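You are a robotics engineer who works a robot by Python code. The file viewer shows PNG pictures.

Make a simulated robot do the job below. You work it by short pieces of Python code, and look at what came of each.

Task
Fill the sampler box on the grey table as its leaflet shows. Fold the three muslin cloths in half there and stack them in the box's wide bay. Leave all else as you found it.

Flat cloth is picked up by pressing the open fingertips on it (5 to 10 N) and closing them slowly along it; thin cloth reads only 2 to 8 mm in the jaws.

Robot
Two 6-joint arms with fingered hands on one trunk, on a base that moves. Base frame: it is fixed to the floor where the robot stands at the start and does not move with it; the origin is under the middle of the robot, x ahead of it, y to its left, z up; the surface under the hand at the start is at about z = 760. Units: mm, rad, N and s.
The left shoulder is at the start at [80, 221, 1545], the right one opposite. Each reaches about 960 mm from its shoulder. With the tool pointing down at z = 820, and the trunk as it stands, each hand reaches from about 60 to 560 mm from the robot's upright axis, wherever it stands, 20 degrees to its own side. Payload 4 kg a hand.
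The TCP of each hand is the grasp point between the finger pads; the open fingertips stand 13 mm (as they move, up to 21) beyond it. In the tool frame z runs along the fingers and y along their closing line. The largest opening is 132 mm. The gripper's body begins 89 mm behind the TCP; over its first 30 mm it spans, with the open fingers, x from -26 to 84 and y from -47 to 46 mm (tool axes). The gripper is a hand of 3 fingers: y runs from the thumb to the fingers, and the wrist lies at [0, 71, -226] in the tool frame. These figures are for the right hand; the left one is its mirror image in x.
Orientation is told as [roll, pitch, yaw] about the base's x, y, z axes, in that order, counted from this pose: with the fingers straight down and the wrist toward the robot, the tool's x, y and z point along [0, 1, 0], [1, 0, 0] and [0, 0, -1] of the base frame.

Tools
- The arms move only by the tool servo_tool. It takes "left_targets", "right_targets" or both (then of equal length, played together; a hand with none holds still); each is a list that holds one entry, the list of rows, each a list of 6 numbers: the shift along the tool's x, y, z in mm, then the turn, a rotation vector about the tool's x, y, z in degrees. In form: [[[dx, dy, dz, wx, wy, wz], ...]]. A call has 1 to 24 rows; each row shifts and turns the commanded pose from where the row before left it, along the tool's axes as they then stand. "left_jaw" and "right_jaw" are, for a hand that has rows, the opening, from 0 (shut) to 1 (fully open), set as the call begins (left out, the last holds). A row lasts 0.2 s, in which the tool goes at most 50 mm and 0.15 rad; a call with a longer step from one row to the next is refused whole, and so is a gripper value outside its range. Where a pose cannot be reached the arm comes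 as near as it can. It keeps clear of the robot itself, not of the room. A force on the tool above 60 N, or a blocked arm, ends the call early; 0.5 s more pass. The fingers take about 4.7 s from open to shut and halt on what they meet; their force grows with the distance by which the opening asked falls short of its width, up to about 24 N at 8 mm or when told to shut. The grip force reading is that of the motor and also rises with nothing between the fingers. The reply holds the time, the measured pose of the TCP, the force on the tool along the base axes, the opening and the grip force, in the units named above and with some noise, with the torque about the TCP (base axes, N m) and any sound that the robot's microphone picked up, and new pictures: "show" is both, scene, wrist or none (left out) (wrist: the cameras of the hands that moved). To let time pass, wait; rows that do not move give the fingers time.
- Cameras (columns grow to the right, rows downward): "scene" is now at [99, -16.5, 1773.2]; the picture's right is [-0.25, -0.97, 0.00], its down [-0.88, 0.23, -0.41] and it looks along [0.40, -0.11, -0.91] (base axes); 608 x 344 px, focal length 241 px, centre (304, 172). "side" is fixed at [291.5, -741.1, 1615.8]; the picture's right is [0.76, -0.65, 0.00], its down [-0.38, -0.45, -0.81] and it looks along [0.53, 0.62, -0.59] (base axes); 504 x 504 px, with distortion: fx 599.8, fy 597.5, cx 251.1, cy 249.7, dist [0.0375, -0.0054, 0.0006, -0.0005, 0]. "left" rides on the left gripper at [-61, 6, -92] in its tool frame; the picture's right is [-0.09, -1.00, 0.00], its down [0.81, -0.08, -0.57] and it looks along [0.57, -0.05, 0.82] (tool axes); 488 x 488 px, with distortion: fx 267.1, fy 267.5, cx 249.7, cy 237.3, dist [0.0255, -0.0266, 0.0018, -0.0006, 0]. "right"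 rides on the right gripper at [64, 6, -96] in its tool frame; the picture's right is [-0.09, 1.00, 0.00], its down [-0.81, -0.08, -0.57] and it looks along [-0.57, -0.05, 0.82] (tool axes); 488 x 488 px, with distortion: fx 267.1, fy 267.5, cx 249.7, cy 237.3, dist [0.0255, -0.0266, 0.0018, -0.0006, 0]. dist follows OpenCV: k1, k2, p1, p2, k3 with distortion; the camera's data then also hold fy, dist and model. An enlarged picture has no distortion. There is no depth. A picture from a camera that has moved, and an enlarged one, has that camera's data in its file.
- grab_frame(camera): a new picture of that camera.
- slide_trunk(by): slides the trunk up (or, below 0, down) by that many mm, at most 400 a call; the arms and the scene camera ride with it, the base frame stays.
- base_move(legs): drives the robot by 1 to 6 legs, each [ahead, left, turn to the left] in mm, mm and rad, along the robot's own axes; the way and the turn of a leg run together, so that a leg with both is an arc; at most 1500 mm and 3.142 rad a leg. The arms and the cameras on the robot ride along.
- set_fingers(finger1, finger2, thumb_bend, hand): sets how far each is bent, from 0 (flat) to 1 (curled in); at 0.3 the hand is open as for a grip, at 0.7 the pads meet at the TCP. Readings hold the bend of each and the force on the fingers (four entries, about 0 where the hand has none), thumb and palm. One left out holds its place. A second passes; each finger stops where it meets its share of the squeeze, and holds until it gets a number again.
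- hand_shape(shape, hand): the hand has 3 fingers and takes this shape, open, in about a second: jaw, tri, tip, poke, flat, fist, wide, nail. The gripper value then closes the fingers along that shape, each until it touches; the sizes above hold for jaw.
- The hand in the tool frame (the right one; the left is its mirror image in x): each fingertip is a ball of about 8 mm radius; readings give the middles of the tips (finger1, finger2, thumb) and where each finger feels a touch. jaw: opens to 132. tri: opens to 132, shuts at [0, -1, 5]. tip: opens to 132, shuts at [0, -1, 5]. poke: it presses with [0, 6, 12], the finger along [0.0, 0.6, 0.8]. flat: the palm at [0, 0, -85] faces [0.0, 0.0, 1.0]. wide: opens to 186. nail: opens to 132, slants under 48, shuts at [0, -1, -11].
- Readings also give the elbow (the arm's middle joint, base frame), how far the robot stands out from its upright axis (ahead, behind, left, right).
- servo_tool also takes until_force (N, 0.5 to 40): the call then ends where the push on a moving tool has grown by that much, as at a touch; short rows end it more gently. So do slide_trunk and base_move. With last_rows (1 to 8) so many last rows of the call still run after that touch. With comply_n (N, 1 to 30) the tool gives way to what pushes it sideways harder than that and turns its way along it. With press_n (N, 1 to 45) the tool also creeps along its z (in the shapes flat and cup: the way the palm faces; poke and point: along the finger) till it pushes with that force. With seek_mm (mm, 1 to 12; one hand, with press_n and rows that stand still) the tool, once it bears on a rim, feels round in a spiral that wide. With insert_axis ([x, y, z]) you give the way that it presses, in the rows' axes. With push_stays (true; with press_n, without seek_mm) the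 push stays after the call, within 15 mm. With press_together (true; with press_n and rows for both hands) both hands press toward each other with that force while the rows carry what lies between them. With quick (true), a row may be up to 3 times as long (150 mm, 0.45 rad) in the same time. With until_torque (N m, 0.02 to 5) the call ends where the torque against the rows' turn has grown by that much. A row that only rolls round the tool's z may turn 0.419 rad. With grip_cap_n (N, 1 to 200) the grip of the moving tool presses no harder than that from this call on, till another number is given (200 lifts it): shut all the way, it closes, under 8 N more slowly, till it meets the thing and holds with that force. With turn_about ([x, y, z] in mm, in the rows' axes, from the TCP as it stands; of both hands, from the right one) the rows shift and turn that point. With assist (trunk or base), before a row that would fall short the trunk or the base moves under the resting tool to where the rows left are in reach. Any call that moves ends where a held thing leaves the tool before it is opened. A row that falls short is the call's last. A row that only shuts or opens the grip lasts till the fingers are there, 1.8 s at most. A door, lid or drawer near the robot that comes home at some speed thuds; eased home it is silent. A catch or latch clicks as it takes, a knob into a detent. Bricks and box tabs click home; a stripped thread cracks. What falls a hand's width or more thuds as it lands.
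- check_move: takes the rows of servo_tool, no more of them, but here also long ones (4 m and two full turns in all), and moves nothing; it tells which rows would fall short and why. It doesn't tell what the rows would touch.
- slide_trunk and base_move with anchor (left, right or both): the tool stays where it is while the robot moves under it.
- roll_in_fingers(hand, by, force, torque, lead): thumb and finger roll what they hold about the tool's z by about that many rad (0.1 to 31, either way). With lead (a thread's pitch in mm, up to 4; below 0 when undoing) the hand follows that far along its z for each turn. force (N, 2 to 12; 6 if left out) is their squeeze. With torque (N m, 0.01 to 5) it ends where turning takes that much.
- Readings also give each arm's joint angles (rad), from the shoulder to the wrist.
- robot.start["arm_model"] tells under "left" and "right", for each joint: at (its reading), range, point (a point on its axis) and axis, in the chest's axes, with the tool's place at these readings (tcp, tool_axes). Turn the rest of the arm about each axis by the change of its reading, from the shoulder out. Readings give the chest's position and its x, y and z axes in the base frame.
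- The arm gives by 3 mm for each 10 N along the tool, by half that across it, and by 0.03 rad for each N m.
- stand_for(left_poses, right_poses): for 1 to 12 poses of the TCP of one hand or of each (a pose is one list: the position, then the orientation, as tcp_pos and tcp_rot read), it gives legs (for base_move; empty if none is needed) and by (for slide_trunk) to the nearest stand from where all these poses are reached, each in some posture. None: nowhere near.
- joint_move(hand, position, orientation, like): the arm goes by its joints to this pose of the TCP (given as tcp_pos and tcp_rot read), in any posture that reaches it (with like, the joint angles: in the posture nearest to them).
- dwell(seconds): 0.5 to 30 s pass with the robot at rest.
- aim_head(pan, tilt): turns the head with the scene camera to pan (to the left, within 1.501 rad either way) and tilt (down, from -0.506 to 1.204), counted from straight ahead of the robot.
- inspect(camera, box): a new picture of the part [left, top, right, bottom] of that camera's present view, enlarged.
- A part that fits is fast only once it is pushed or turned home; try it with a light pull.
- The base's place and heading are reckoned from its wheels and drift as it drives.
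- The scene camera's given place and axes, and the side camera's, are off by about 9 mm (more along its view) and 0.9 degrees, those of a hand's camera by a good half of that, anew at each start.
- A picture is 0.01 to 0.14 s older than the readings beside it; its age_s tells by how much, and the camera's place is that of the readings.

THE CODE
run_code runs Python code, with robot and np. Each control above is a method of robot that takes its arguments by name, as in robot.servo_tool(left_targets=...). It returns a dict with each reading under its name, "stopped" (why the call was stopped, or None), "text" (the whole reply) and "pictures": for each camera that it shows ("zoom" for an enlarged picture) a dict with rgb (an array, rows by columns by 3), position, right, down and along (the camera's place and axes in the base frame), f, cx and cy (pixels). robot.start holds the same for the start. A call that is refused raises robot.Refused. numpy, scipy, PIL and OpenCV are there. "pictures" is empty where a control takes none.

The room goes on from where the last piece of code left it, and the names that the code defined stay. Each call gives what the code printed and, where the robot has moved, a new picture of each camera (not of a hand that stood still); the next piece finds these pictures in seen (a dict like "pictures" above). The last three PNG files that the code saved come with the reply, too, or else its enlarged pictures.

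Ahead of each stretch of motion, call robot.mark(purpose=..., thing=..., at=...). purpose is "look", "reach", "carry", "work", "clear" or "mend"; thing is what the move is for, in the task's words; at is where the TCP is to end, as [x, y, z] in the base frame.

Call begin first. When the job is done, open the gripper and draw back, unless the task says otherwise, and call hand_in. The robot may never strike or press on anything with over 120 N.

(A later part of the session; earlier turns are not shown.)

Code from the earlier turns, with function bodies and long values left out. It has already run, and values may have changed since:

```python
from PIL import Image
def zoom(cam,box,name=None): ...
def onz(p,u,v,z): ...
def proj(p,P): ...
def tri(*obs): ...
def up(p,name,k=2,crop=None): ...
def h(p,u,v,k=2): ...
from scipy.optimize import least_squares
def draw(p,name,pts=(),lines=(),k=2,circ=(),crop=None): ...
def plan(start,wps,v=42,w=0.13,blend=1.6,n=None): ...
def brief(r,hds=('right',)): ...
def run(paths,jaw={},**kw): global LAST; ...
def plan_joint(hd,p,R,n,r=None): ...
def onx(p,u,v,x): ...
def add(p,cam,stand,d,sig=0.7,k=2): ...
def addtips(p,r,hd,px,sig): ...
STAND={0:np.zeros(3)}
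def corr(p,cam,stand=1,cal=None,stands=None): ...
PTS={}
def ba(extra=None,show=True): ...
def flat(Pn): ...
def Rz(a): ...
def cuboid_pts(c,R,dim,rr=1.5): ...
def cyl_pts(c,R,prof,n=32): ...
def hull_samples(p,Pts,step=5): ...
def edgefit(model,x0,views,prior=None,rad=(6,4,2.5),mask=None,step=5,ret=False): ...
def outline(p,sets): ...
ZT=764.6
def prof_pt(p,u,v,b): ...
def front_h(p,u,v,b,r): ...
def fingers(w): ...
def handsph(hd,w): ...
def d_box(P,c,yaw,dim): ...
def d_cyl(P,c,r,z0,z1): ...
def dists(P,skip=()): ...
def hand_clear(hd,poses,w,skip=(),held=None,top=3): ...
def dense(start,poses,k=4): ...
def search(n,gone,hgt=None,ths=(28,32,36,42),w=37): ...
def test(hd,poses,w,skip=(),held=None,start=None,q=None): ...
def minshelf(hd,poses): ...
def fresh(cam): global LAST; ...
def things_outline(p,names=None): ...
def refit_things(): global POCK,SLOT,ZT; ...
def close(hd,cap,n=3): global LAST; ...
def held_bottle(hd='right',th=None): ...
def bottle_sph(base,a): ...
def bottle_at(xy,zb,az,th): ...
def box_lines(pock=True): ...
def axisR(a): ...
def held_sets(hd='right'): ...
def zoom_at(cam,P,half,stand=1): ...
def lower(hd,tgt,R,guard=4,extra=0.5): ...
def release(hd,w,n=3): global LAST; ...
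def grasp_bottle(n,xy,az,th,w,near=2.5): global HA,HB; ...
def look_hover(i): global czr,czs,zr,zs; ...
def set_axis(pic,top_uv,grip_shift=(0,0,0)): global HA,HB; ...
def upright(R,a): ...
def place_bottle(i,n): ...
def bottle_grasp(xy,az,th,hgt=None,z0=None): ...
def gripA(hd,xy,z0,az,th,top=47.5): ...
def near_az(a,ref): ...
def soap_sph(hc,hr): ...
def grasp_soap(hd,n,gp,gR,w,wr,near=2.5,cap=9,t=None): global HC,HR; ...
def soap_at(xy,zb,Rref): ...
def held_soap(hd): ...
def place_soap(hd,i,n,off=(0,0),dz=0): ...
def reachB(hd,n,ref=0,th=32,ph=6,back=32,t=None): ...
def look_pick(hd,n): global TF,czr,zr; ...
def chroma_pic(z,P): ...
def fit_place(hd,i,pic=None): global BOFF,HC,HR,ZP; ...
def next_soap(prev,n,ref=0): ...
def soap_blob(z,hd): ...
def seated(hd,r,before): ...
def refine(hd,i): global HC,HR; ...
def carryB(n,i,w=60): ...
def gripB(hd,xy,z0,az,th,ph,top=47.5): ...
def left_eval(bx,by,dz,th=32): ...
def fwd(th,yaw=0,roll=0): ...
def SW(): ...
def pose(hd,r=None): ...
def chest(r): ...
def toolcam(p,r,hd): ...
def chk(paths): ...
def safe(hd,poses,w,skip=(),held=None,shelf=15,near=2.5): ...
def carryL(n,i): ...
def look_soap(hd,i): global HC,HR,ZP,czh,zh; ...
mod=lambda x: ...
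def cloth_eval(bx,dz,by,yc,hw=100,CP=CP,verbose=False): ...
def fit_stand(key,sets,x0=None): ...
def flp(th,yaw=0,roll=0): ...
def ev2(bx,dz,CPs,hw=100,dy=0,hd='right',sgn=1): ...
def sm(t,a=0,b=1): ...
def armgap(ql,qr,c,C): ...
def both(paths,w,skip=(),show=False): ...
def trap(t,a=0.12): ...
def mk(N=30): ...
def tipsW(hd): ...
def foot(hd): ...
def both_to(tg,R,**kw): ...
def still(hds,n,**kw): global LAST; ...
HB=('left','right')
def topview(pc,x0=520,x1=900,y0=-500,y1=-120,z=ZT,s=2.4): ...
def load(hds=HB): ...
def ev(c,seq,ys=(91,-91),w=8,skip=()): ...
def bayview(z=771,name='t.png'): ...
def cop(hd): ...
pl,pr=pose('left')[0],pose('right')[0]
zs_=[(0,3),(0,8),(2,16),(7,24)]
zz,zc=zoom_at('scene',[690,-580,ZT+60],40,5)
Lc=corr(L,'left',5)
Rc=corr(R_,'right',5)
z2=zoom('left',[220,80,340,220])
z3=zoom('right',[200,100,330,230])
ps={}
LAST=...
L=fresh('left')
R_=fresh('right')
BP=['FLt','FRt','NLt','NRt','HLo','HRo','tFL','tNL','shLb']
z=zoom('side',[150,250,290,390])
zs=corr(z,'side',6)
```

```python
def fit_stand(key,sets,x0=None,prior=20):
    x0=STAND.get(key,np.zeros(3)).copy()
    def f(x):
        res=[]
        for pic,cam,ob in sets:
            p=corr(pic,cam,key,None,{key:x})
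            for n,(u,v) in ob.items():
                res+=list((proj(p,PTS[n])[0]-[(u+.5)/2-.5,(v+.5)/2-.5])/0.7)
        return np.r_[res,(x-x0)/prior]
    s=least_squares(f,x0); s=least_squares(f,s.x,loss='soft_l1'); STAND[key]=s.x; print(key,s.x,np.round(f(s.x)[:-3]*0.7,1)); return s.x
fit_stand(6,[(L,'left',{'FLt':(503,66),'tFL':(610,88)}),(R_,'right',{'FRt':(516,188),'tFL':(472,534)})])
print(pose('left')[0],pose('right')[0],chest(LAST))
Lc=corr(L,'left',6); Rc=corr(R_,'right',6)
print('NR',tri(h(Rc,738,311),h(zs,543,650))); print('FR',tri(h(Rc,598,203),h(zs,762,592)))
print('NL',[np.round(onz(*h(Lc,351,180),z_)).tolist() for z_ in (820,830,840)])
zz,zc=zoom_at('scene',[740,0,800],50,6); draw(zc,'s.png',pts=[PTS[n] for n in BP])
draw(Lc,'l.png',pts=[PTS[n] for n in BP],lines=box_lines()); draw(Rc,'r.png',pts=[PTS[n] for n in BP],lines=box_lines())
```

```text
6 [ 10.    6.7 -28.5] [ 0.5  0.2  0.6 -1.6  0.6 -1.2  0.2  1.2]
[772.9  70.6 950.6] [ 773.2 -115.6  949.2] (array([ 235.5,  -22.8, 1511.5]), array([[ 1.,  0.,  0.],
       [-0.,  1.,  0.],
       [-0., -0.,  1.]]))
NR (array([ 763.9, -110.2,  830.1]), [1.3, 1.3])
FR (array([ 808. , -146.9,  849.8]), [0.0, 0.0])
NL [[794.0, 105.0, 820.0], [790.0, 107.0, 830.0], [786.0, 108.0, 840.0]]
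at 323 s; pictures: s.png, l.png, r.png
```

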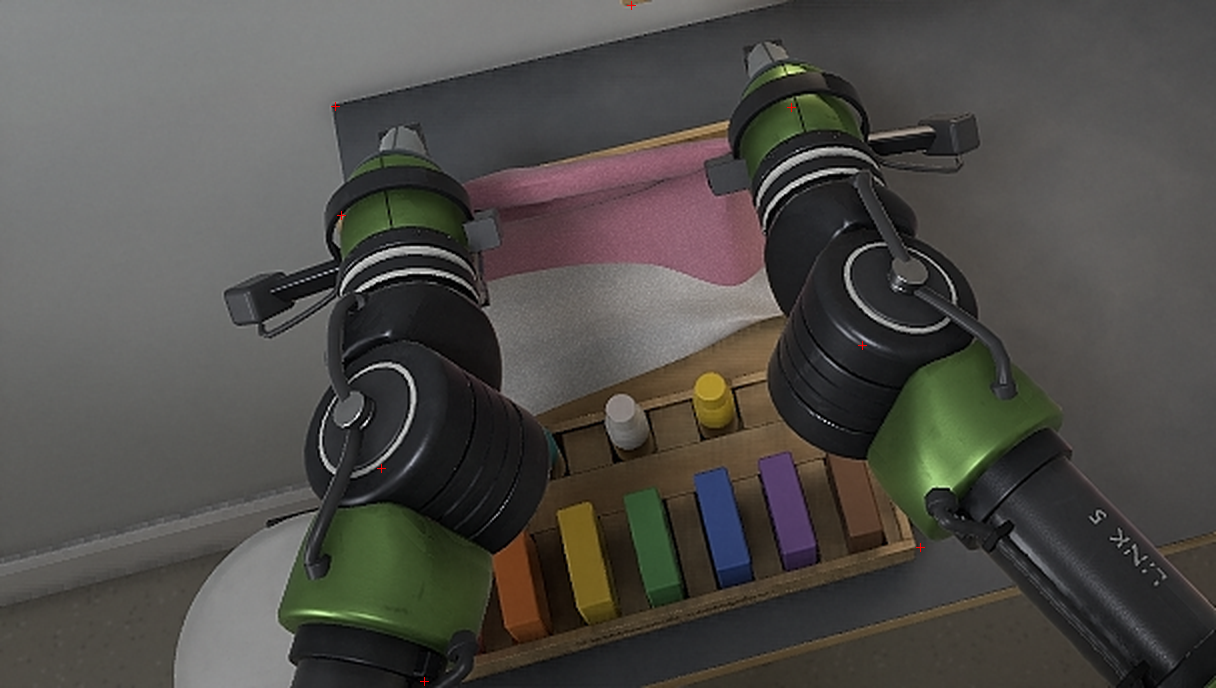

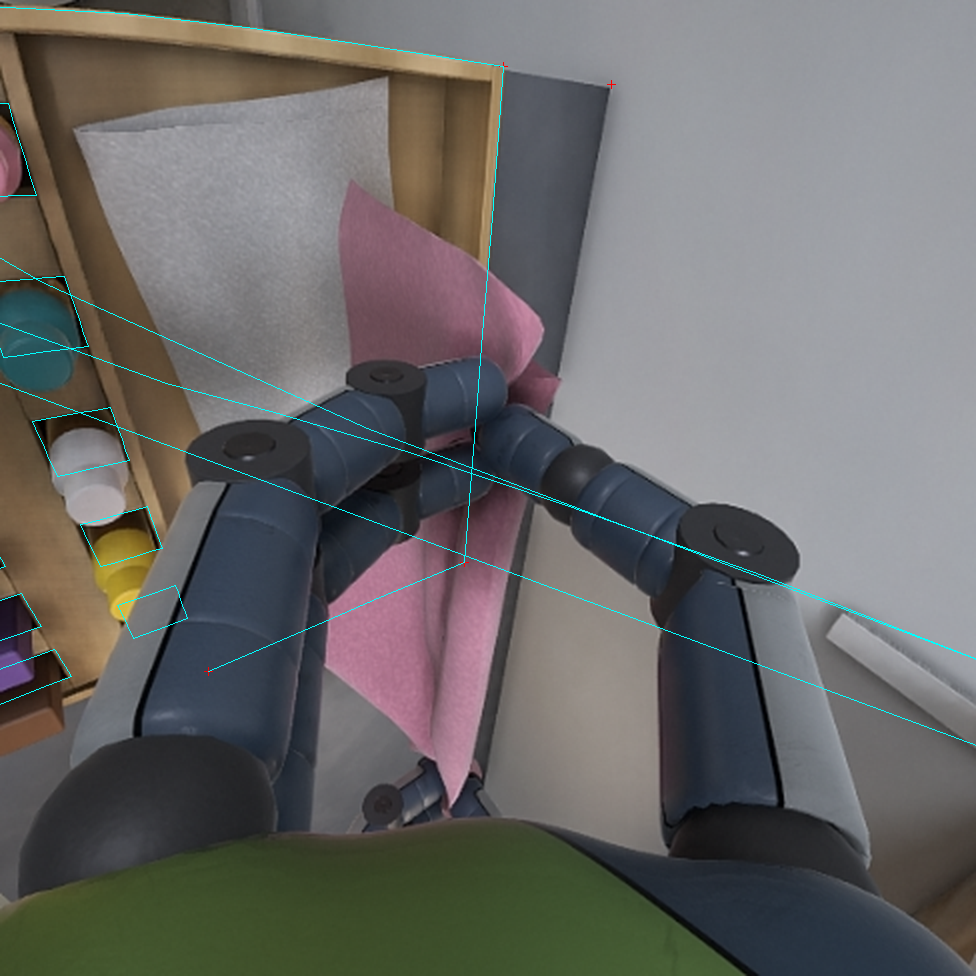

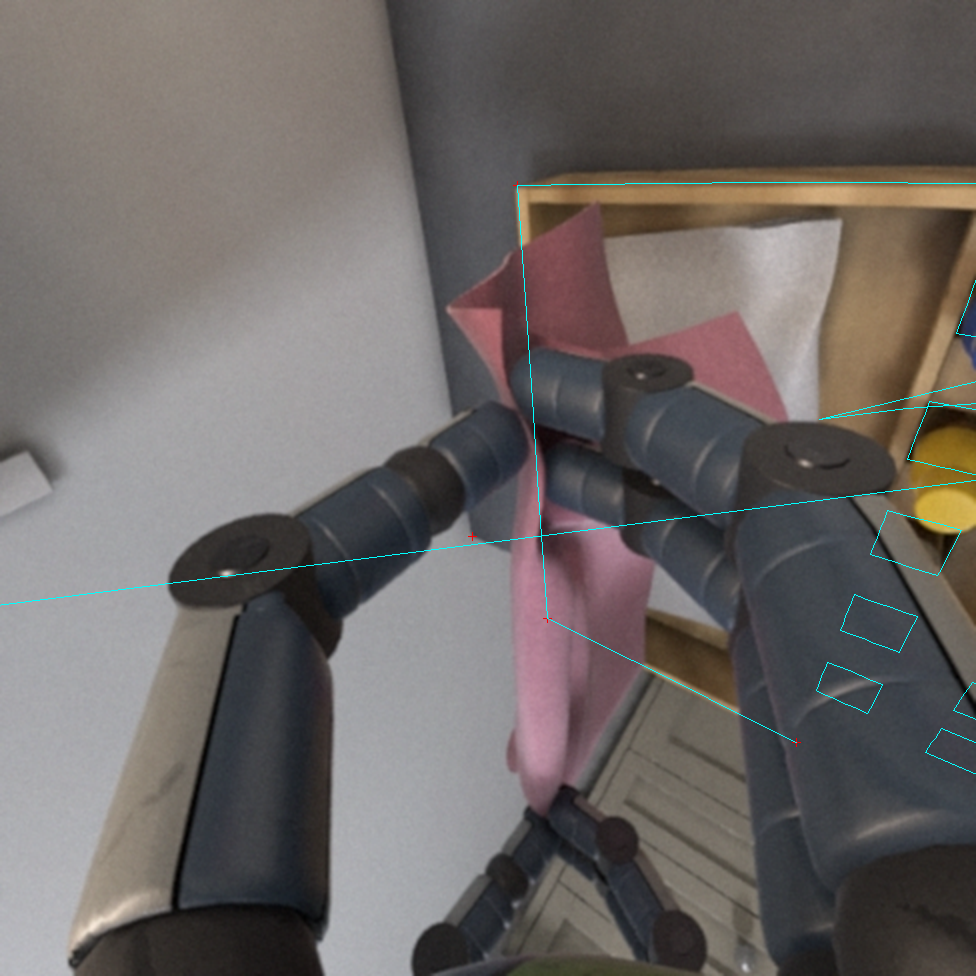

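```python
YS={'left':92.0,'right':-94.2}; DZ={'left':1.5,'right':-1.5}
wp=[(722,922,14,17),(703,897,3,12),(702,886,3,6),(730,882,4,11),(762,860,6,14)]
ps={hd:plan(pose(hd),[(np.array([x,YS[hd],z+DZ[hd]]),flp(th),v) for x,z,th,v in wp],w=0.085,blend=1.0,n=16) for hd in HB}
wp2=[(796,828,8,14),(824,803,8,9)]
both({hd:ps[hd]+plan(ps[hd][-1],[(np.array([x,YS[hd],z]),flp(th),v) for x,z,th,v in wp2],blend=1,n=7) for hd in HB},20)
if both(ps,6): run(ps)
L=fresh('left'); R_=fresh('right'); up(L,'l.png'); up(R_,'r.png')
z=zoom('side',[150,250,290,390]); up(z,'a.png')
```

```text
rows 23 ikerr 0.0 margin 0.27 dq 0.18 armgap 70 {'shelf': 36, 'leaf': 60, 'wall': 124, 'wallR': 661}
   left step 17.2 4.7 [('box back', 9.0), ('table', 25.9), ('box L', 26.9)]
   right step 16.9 4.7 [('box back', 9.8), ('box R', 24.4), ('table', 25.9)]
   check_move True
rows 16 ikerr 0.0 margin 0.27 dq 0.18 armgap 70 {'shelf': 41, 'leaf': 60, 'wall': 182, 'wallR': 661}
   left step 13.4 4.7 [('pink bottle', 38.7), ('teal bottle', 43.4), ('box L', 53.5)]
   right step 13.4 4.7 [('blue bottle', 36.4), ('yellow bottle', 41.8), ('box R', 49.5)]
   check_move True
t 326.6 stopped None chest [227.2, -28.3, 1511.5]
left [749.3, 104.1, 861.8] [-0.004, 0.105, -3.114] F [-0.3, -0.6, -0.2] w 5.1 g 13.5 ff [0.0, 0.1, 0.1, 0.0, 0.0, 0.2] tips [[-11.9, 6.3, 2.9], [11.9, 7.0, 2.9], [-0.1, -4.8, 0.9]]
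right [755.0, -81.9, 858.4] [-0.005, 0.107, -3.114] F [0.6, 0.9, 0.1] w 6.5 g 13.3 ff [0.0, 0.1, 0.0, 0.0, 0.0, 0.0] tips [[10.9, 5.7, 4.5], [-13.1, 10.9, 3.5], [-0.2, -6.8, 2.2]]
  err left [-0.  -2.6  0.3] [ 0.2 -0.  -0. ]
  err right [ 0.4 -2.5 -0.1] [ 0.3 -0.1 -0. ]
at 327 s; pictures: scene, right, left, side, l.png, r.png, a.png
```

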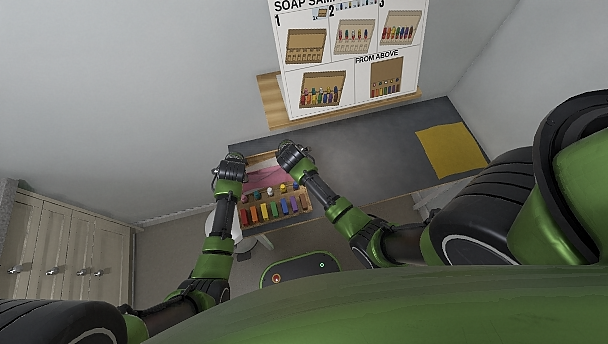

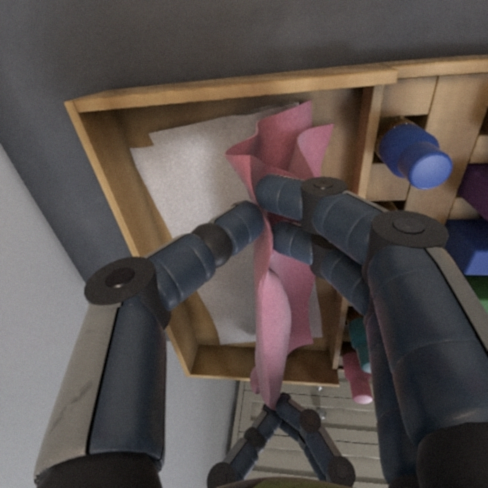

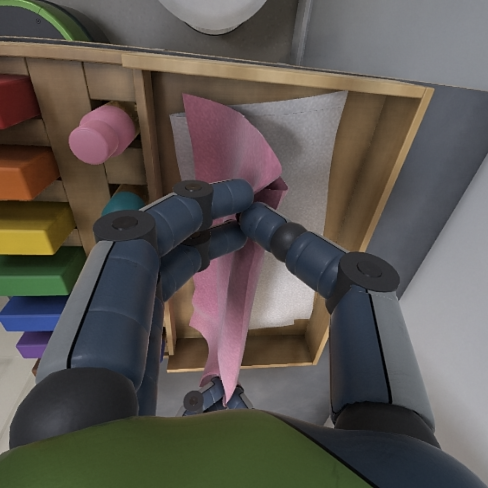

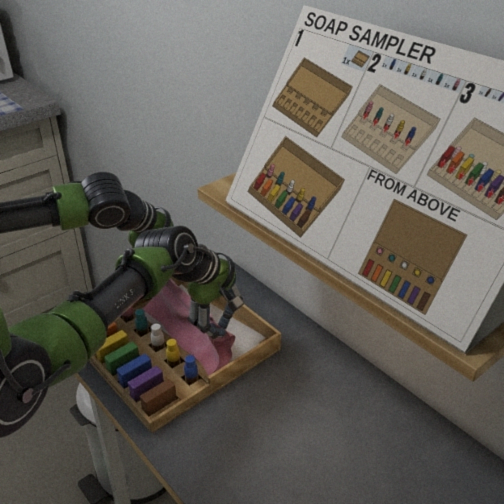

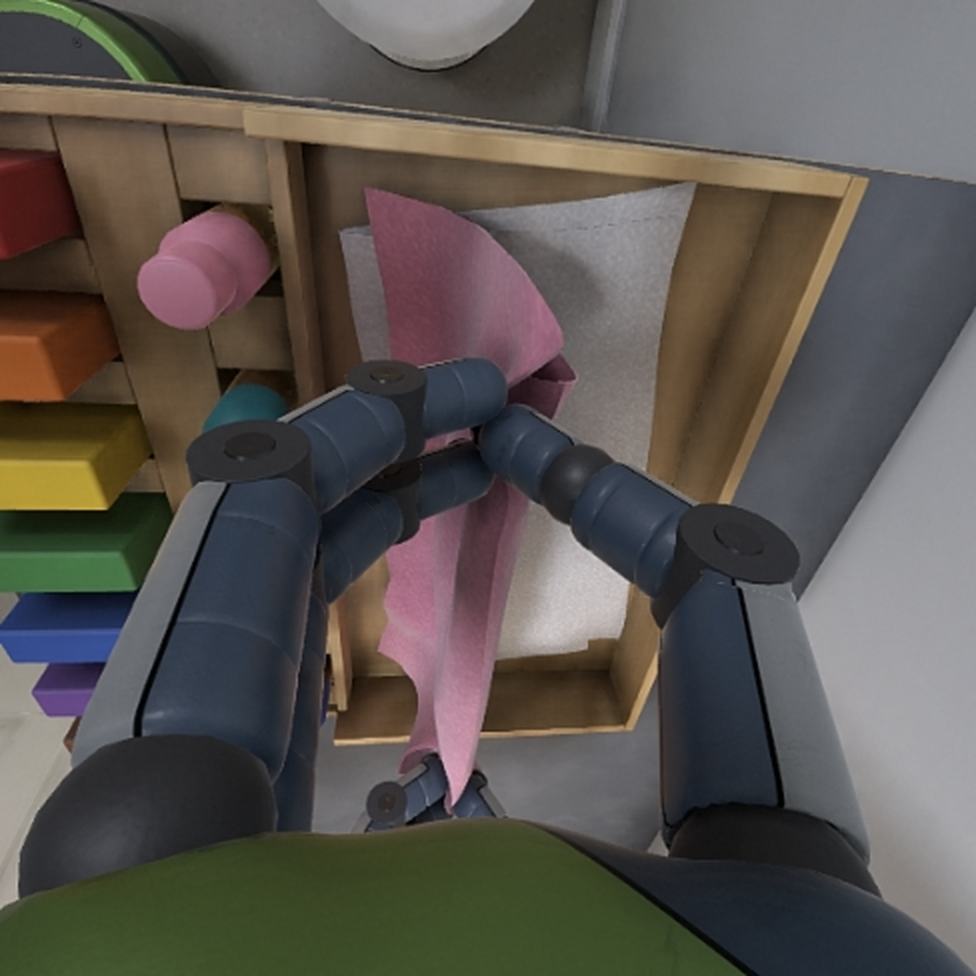

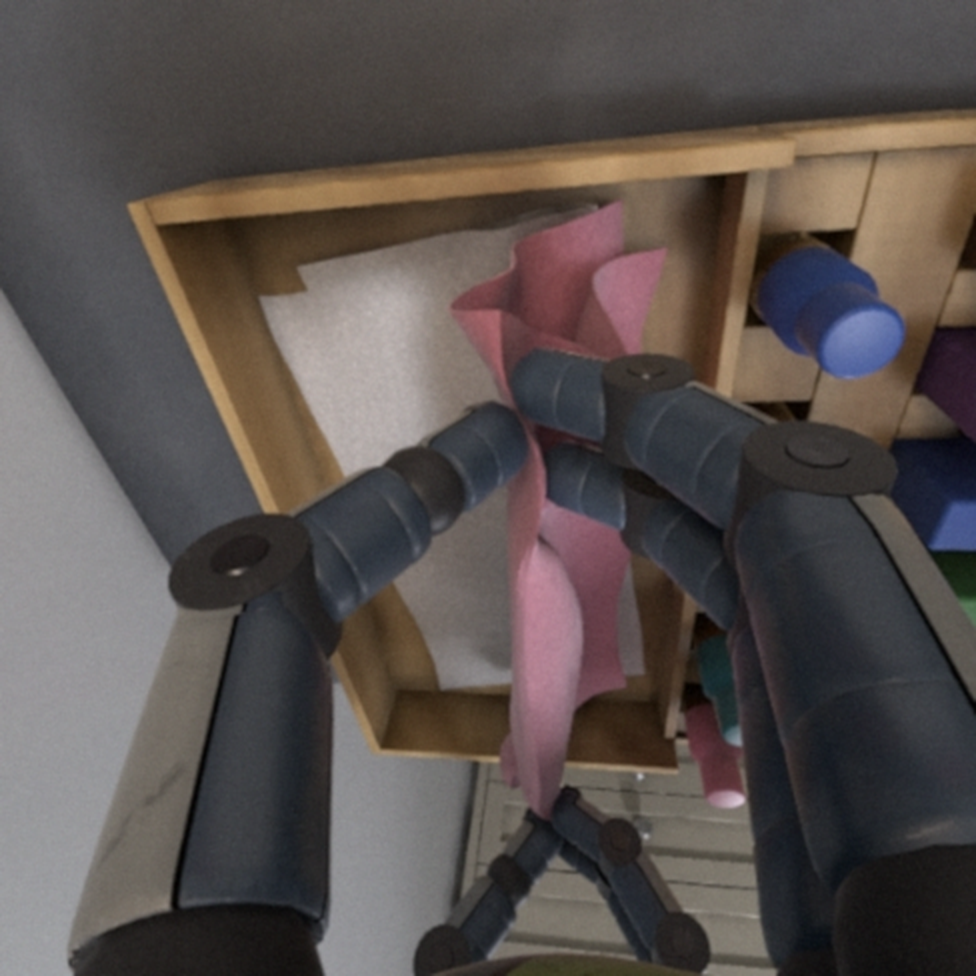

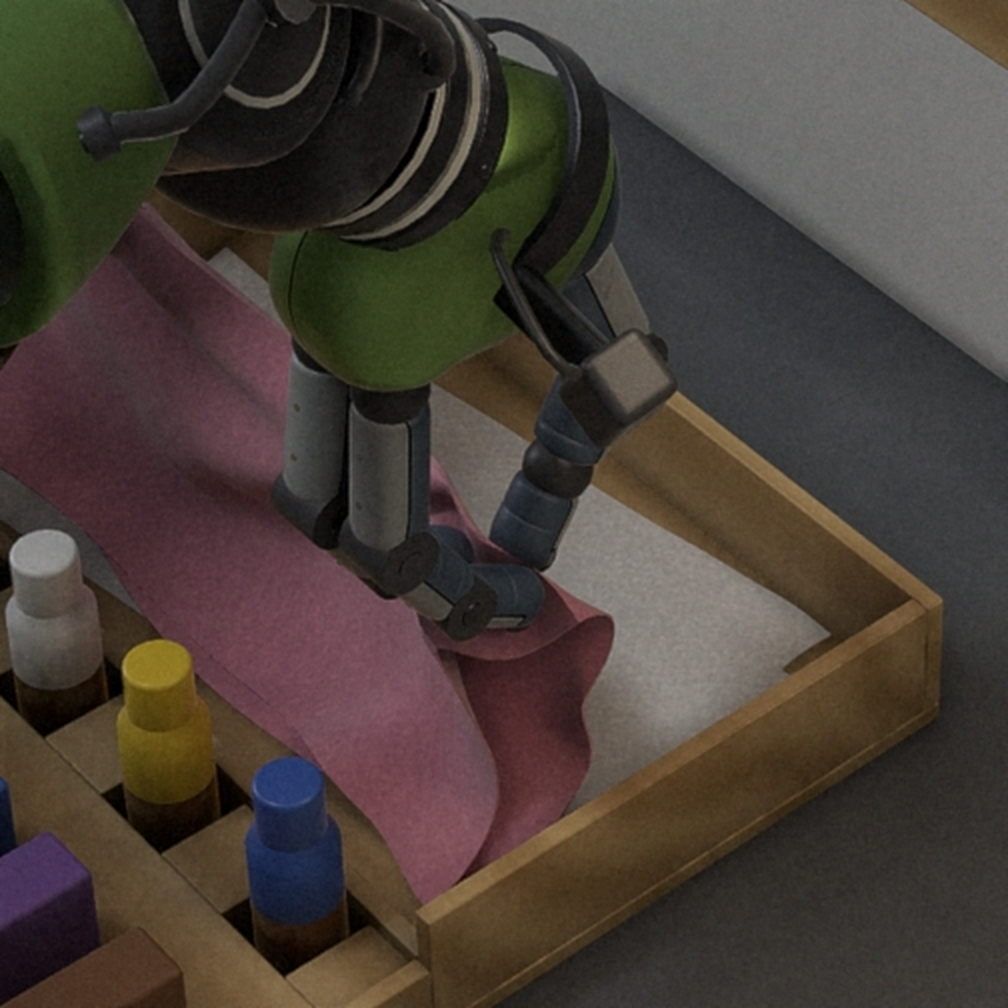

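```python
YS={'left':90.5,'right':-95.7}
wp2=[(797,829,8,14),(826,804,9,9)]
ps={hd:plan(pose(hd),[(np.array([x,YS[hd],z]),flp(th),v) for x,z,th,v in wp2],blend=1,n=7) for hd in HB}
if both(ps,22): run(ps)
L0=fresh('left'); R0_=fresh('right'); im=Image.new('RGB',(976,488)); im.paste(Image.fromarray(np.uint8(L0['rgb'])),(0,0)); im.paste(Image.fromarray(np.uint8(R0_['rgb'])),(488,0)); im.save('b.png')
if not LAST['stopped']:
    robot.mark(purpose='clear',thing='pink muslin cloth',at=[750,0,872])
    ps={}
    for hd in HB:
        p,R=pose(hd); ps[hd]=[(p,R)]*3+plan((p,R),[(p+[0,0,22],flp(11),9),(p+[-22,0,54],flp(10),18),(np.array([748,p[1],872]),flp(3),24)],w=0.09,blend=1.2,n=9)
    if both(ps,24): run(ps,jaw={'left':24/132,'right':24/132})
L=fresh('left'); R_=fresh('right'); Lc=corr(L,'left',6); Rc=corr(R_,'right',6); bayview(775)
z=zoom('side',[150,250,290,390]); up(z,'a.png')
```

```text
rows 7 ikerr 0.0 margin 0.29 dq 0.08 armgap 70 {'shelf': 35, 'leaf': 59, 'wall': 123, 'wallR': 696}
   left step 17.4 0.7 [('box back', 7.5), ('table', 26.4), ('box L', 28.5)]
   right step 17.0 0.7 [('box back', 8.4), ('box R', 22.9), ('table', 26.4)]
   check_move True
t 328.6 stopped None chest [228.4, -28.1, 1511.5]
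left [813.9, 107.0, 803.8] [0.004, 0.154, -3.114] F [-0.5, -0.3, 0.0] w 5.1 g 12.8 ff [0.0, 0.1, 0.0, 0.0, 0.0, 0.0] tips [[-11.9, 6.3, 2.9], [11.9, 7.0, 2.9], [-0.1, -4.8, 0.9]]
right [818.3, -78.8, 804.0] [0.003, 0.152, -3.112] F [0.6, 0.9, -0.1] w 6.5 g 13.0 ff [0.1, 0.1, 0.1, 0.0, 0.0, 0.0] tips [[10.9, 5.7, 4.5], [-13.1, 10.9, 3.5], [-0.2, -6.8, 2.2]]
  err left [ 0.6 -0.1 -0.2] [-0.2  0.2 -0.1]
  err right [-0.3  0.3 -0. ] [-0.2  0.3  0. ]
rows 12 ikerr 0.0 margin 0.24 dq 0.09 armgap 70 {'shelf': 21, 'leaf': 45, 'wall': 123, 'wallR': 691}
   left step 21.5 2.5 [('box back', 6.2), ('table', 26.1), ('box L', 28.5)]
   right step 21.3 2.5 [('box back', 7.9), ('box R', 23.2), ('table', 26.3)]
   check_move True
t 332.2 stopped None chest [227.2, -28.1, 1511.5]
left [734.5, 104.8, 871.8] [-0.002, 0.056, -3.114] F [-0.1, -0.2, -0.2] w 23.6 g 0.1 ff [0.0, 0.1, 0.0, 0.1, 0.0, 0.0] tips [[-12.8, 20.3, 4.7], [12.2, 20.5, 5.8], [0.1, -21.5, 3.5]]
right [740.8, -81.0, 871.6] [-0.002, 0.061, -3.114] F [0.8, 0.0, 0.2] w 23.8 g 0.1 ff [0.0, 0.0, 0.0, 0.1, 0.0, 0.0] tips [[11.7, 20.2, 6.7], [-12.6, 19.9, 4.6], [-1.0, -21.2, 3.7]]
  err left [-0.8  0.1 -0.2] [ 0.1 -0.2 -0. ]
  err right [ 0.2  0.  -0.4] [ 0.1 -0.5 -0. ]
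at 332 s; pictures: scene, right, left, side, b.png, t.png, a.png
```

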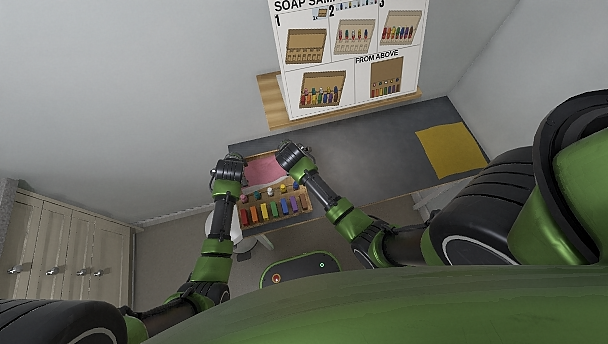

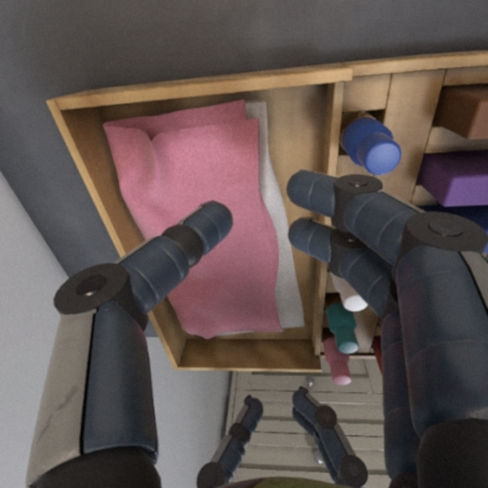

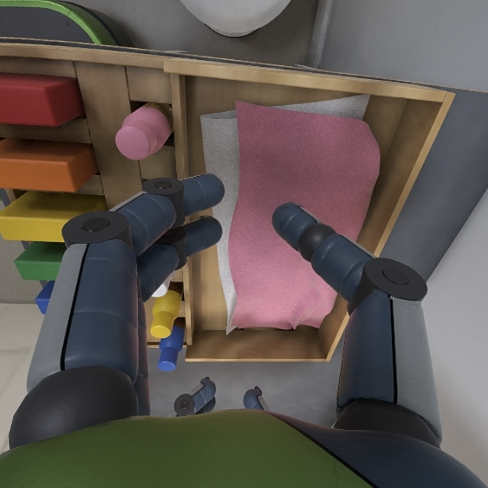

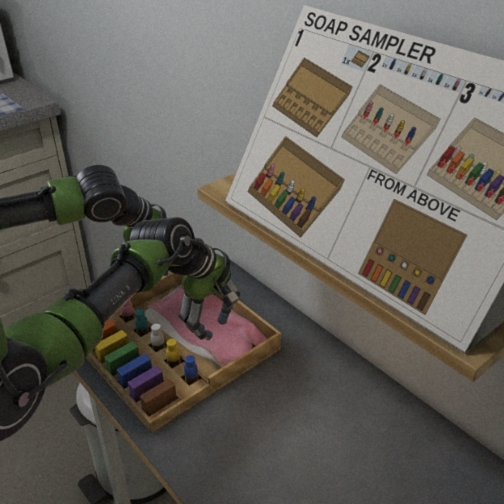

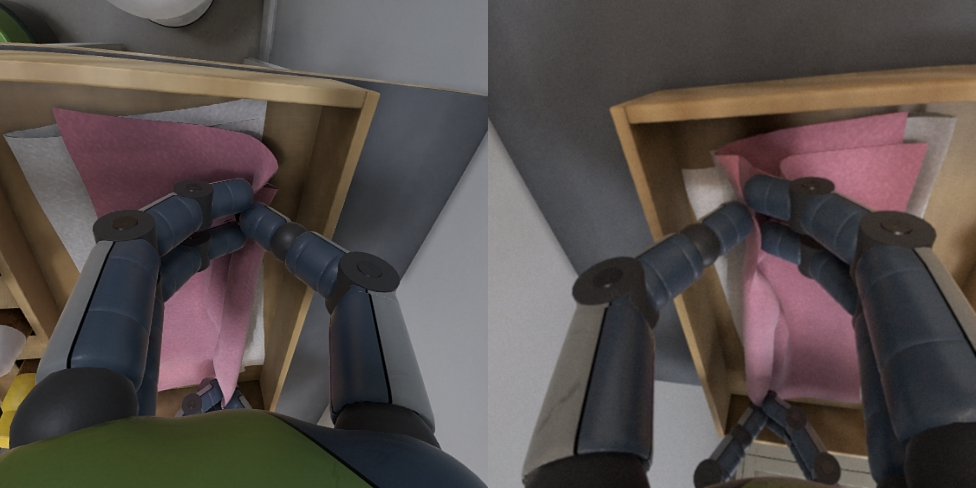

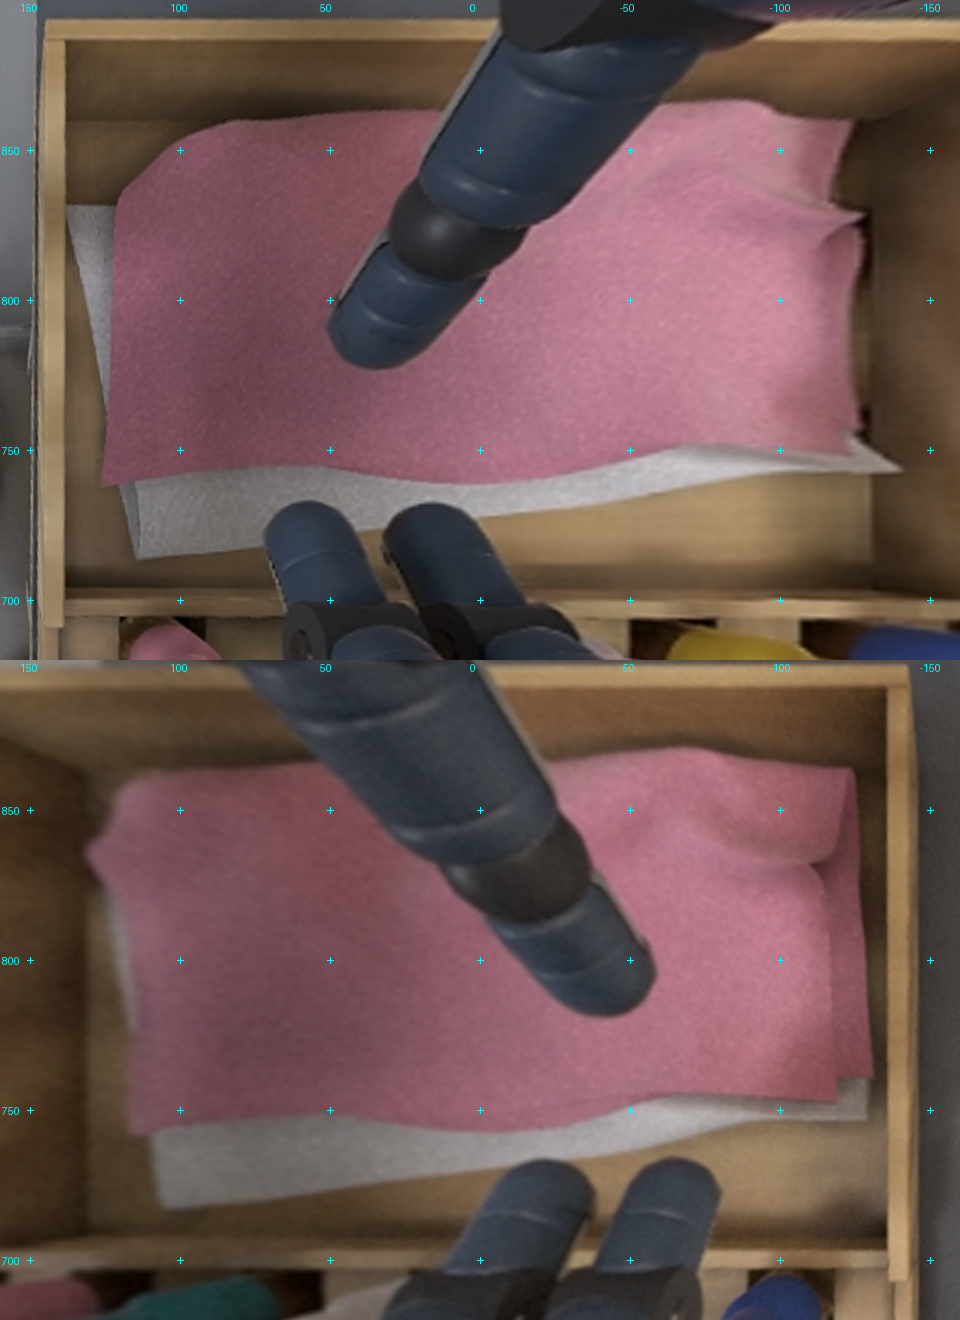

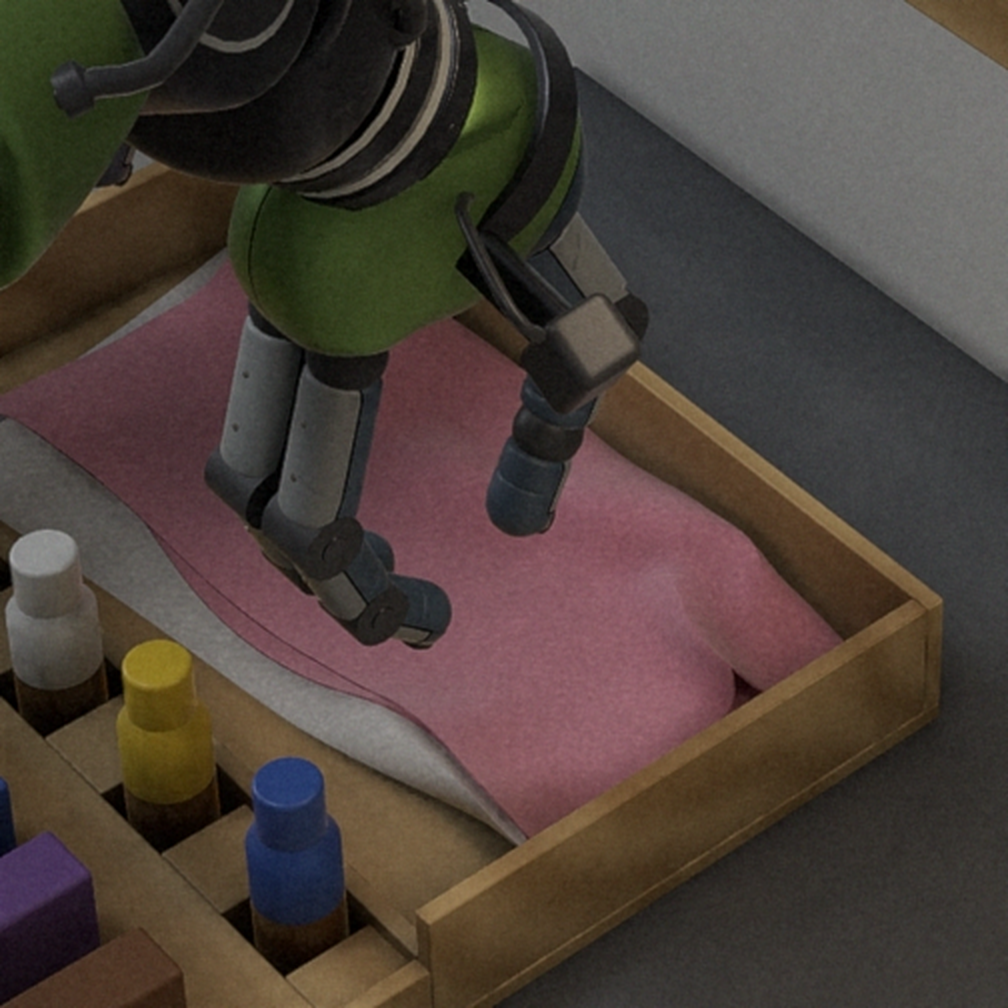

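```python
print(chest(LAST)[0],LAST['stands out'])
robot.mark(purpose='reach',thing='yellow muslin cloth',at=[692,-762,775])
LAST=robot.base_move(legs=[[0,-572,0]]); brief(LAST,HB); print(LAST['robot x, y, heading'],LAST['stands out'])
STAND[7]=STAND[6].copy(); STD=7
PTS['yFL']=np.array([818.5,-727.5,ZT]); PTS['yFR']=np.array([813.5,-977,ZT]); PTS['yNL']=np.array([565.7,-720.3,ZT]); PTS['yNR']=np.array([560.7,-969.3,ZT])
L=fresh('left'); R_=fresh('right')
zz,zc=zoom_at('scene',[690,-720,ZT],55,7); BP=['yNL','yNR','yFL','yFR','shRb']
draw(zc,'s.png',pts=[PTS[n] for n in BP]); draw(corr(L,'left',7),'l.png',pts=[PTS[n] for n in BP]); draw(corr(R_,'right',7),'r.png',pts=[PTS[n] for n in BP])
for nm,pc in (('s',zc),('l',corr(L,'left',7)),('r',corr(R_,'right',7))): print(nm,{n:np.round((proj(pc,PTS[n])[0]+.5)*2-.5).tolist() for n in BP})
```

```text
[ 236.3  -27.9 1511.5] [580.0, 290.0, 310.0, 320.0]
t 335.7 stopped None chest [247.7, -595.5, 1511.5]
left [751.1, -448.8, 871.7] [-0.002, 0.052, -3.084] F [-0.7, 0.2, -0.1] w 23.6 g 0.0 ff [0.1, 0.0, 0.1, 0.0, 0.1, 0.1] tips [[-12.8, 20.3, 4.7], [12.2, 20.5, 5.8], [0.1, -21.5, 3.5]]
right [762.5, -634.4, 871.7] [-0.002, 0.061, -3.084] F [0.5, -0.2, 0.2] w 23.8 g 0.1 ff [0.0, 0.0, 0.0, 0.0, 0.0, 0.0] tips [[11.7, 20.2, 6.7], [-12.6, 19.9, 4.6], [-1.0, -21.2, 3.7]]
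[244.1, -596.6, 0.056] [580.0, 290.0, 310.0, 310.0]
s {'yNL': [661.0, 520.0], 'yNR': [1021.0, 441.0], 'yFL': [581.0, 185.0], 'yFR': [909.0, 120.0], 'shRb': [279.0, 28.0]}
l {'yNL': [160.0, 668.0], 'yNR': [219.0, 836.0], 'yFL': [546.0, 684.0], 'yFR': [497.0, 838.0], 'shRb': [6528050.0, 89568281.0]}
r {'yNL': [1128.0, 57.0], 'yNR': [-13873708594.0, 25182616476.0], 'yFL': [321.0, 50.0], 'yFR': [1468621.0, 7353969.0], 'shRb': [-19617.0, 307474.0]}
at 336 s; pictures: scene, right, left, side, s.png, l.png, r.png
```

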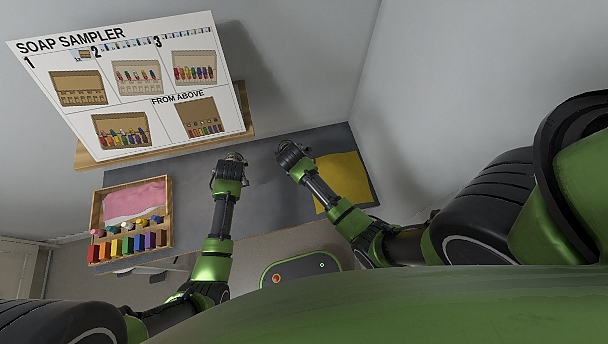

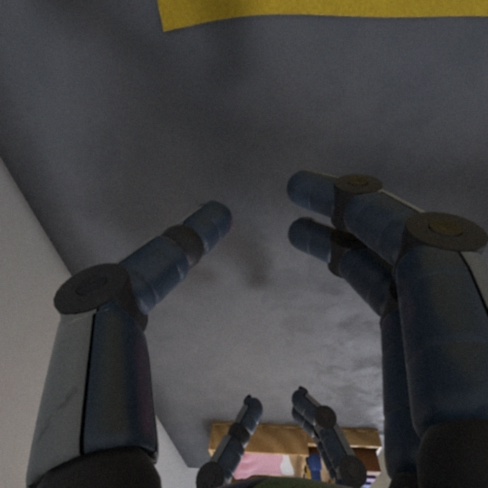

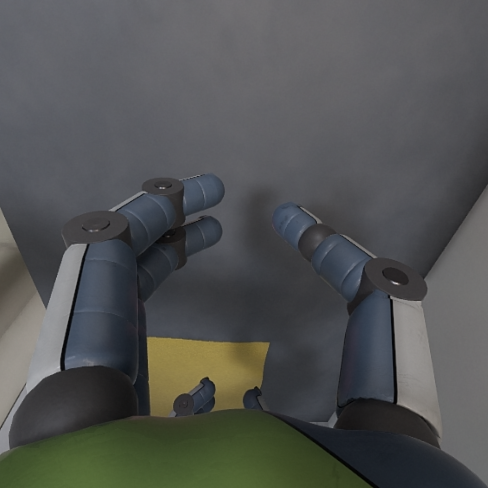

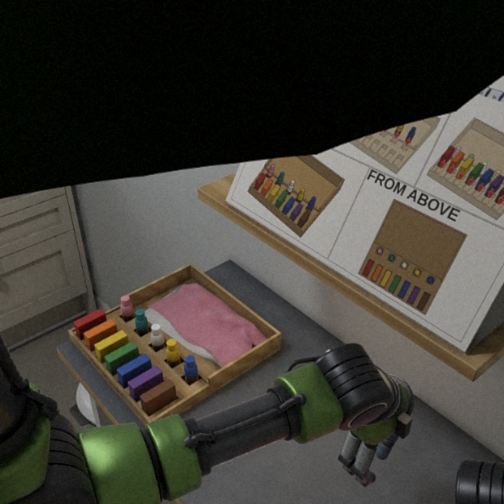

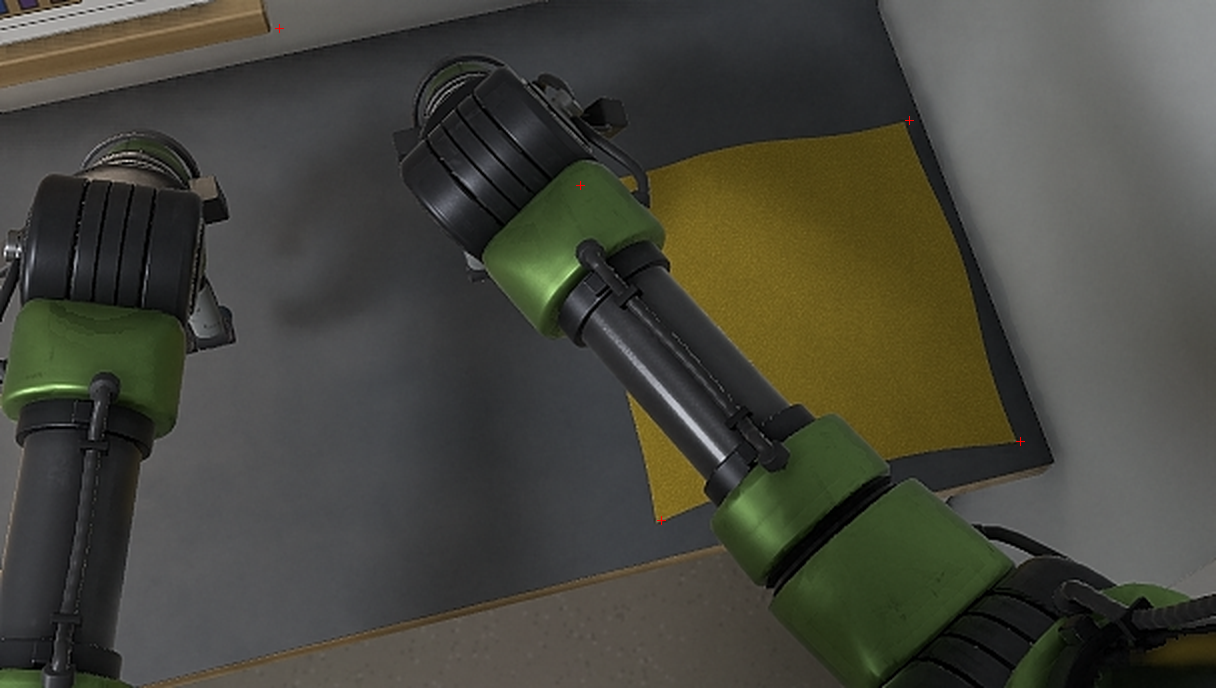

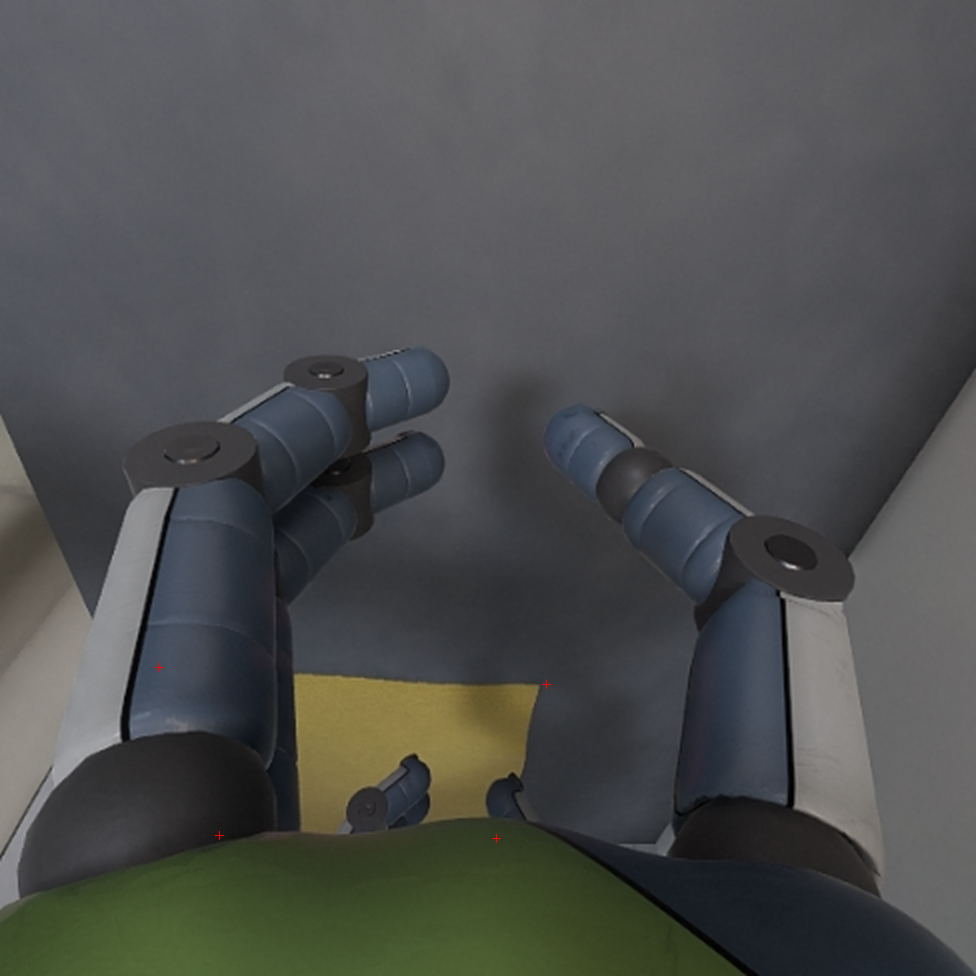

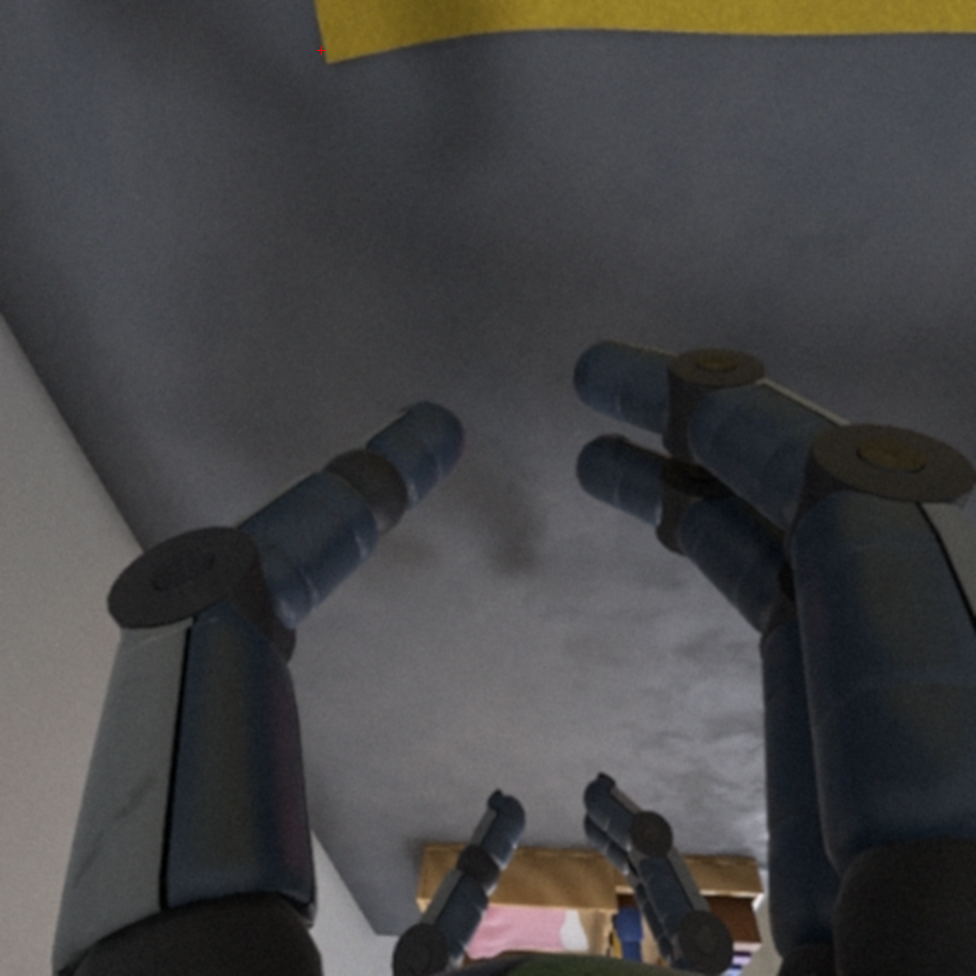

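```python
import inspect as _i
fit_stand(7,[(zz,'scene',{'yNL':(657,523),'yNR':(1016,443),'yFR':(903,123),'shRb':(269,31)}),(L,'left',{'yFL':(540,685)}),(R_,'right',{'yFL':(328,63)})])
print(STAND[7],STD)
for hd in HB: print(hd,pose(hd)[0],pose(hd)[1].round(3))
print(chest(LAST))
S_=fresh('scene'); L=fresh('left'); R_=fresh('right')
Lc=corr(L,'left',7); Rc=corr(R_,'right',7); Sc=corr(S_,'scene',7)
Y=[PTS[k] for k in('yNL','yFL','yFR','yNR','yNL')]
draw(Sc,'a.png',lines=[Y]); draw(Rc,'b.png',lines=[Y]); 
sd=corr(fresh('side'),'side'); draw(sd,'c.png',lines=[Y])
```

```text
7 [ 11.1   3.  -28.4] [-0.2  0.1  0.3  0.5  1.2 -0.3  1.7  0.4  2.8 -1.9 -0.2  0.4]
[ 11.1   3.  -28.4] 7
left [ 749.1 -466.9  871.7] [[ 0.  -1.   0.1]
 [-1.  -0.   0. ]
 [-0.  -0.1 -1. ]]
right [ 755.3 -652.8  871.7] [[ 0.  -1.   0.1]
 [-1.  -0.   0. ]
 [-0.  -0.1 -1. ]]
(array([ 241.8, -599.3, 1511.5]), array([[ 1., -0.,  0.],
       [ 0.,  1.,  0.],
       [-0., -0.,  1.]]))
at 336 s; pictures: a.png, b.png, c.png
```

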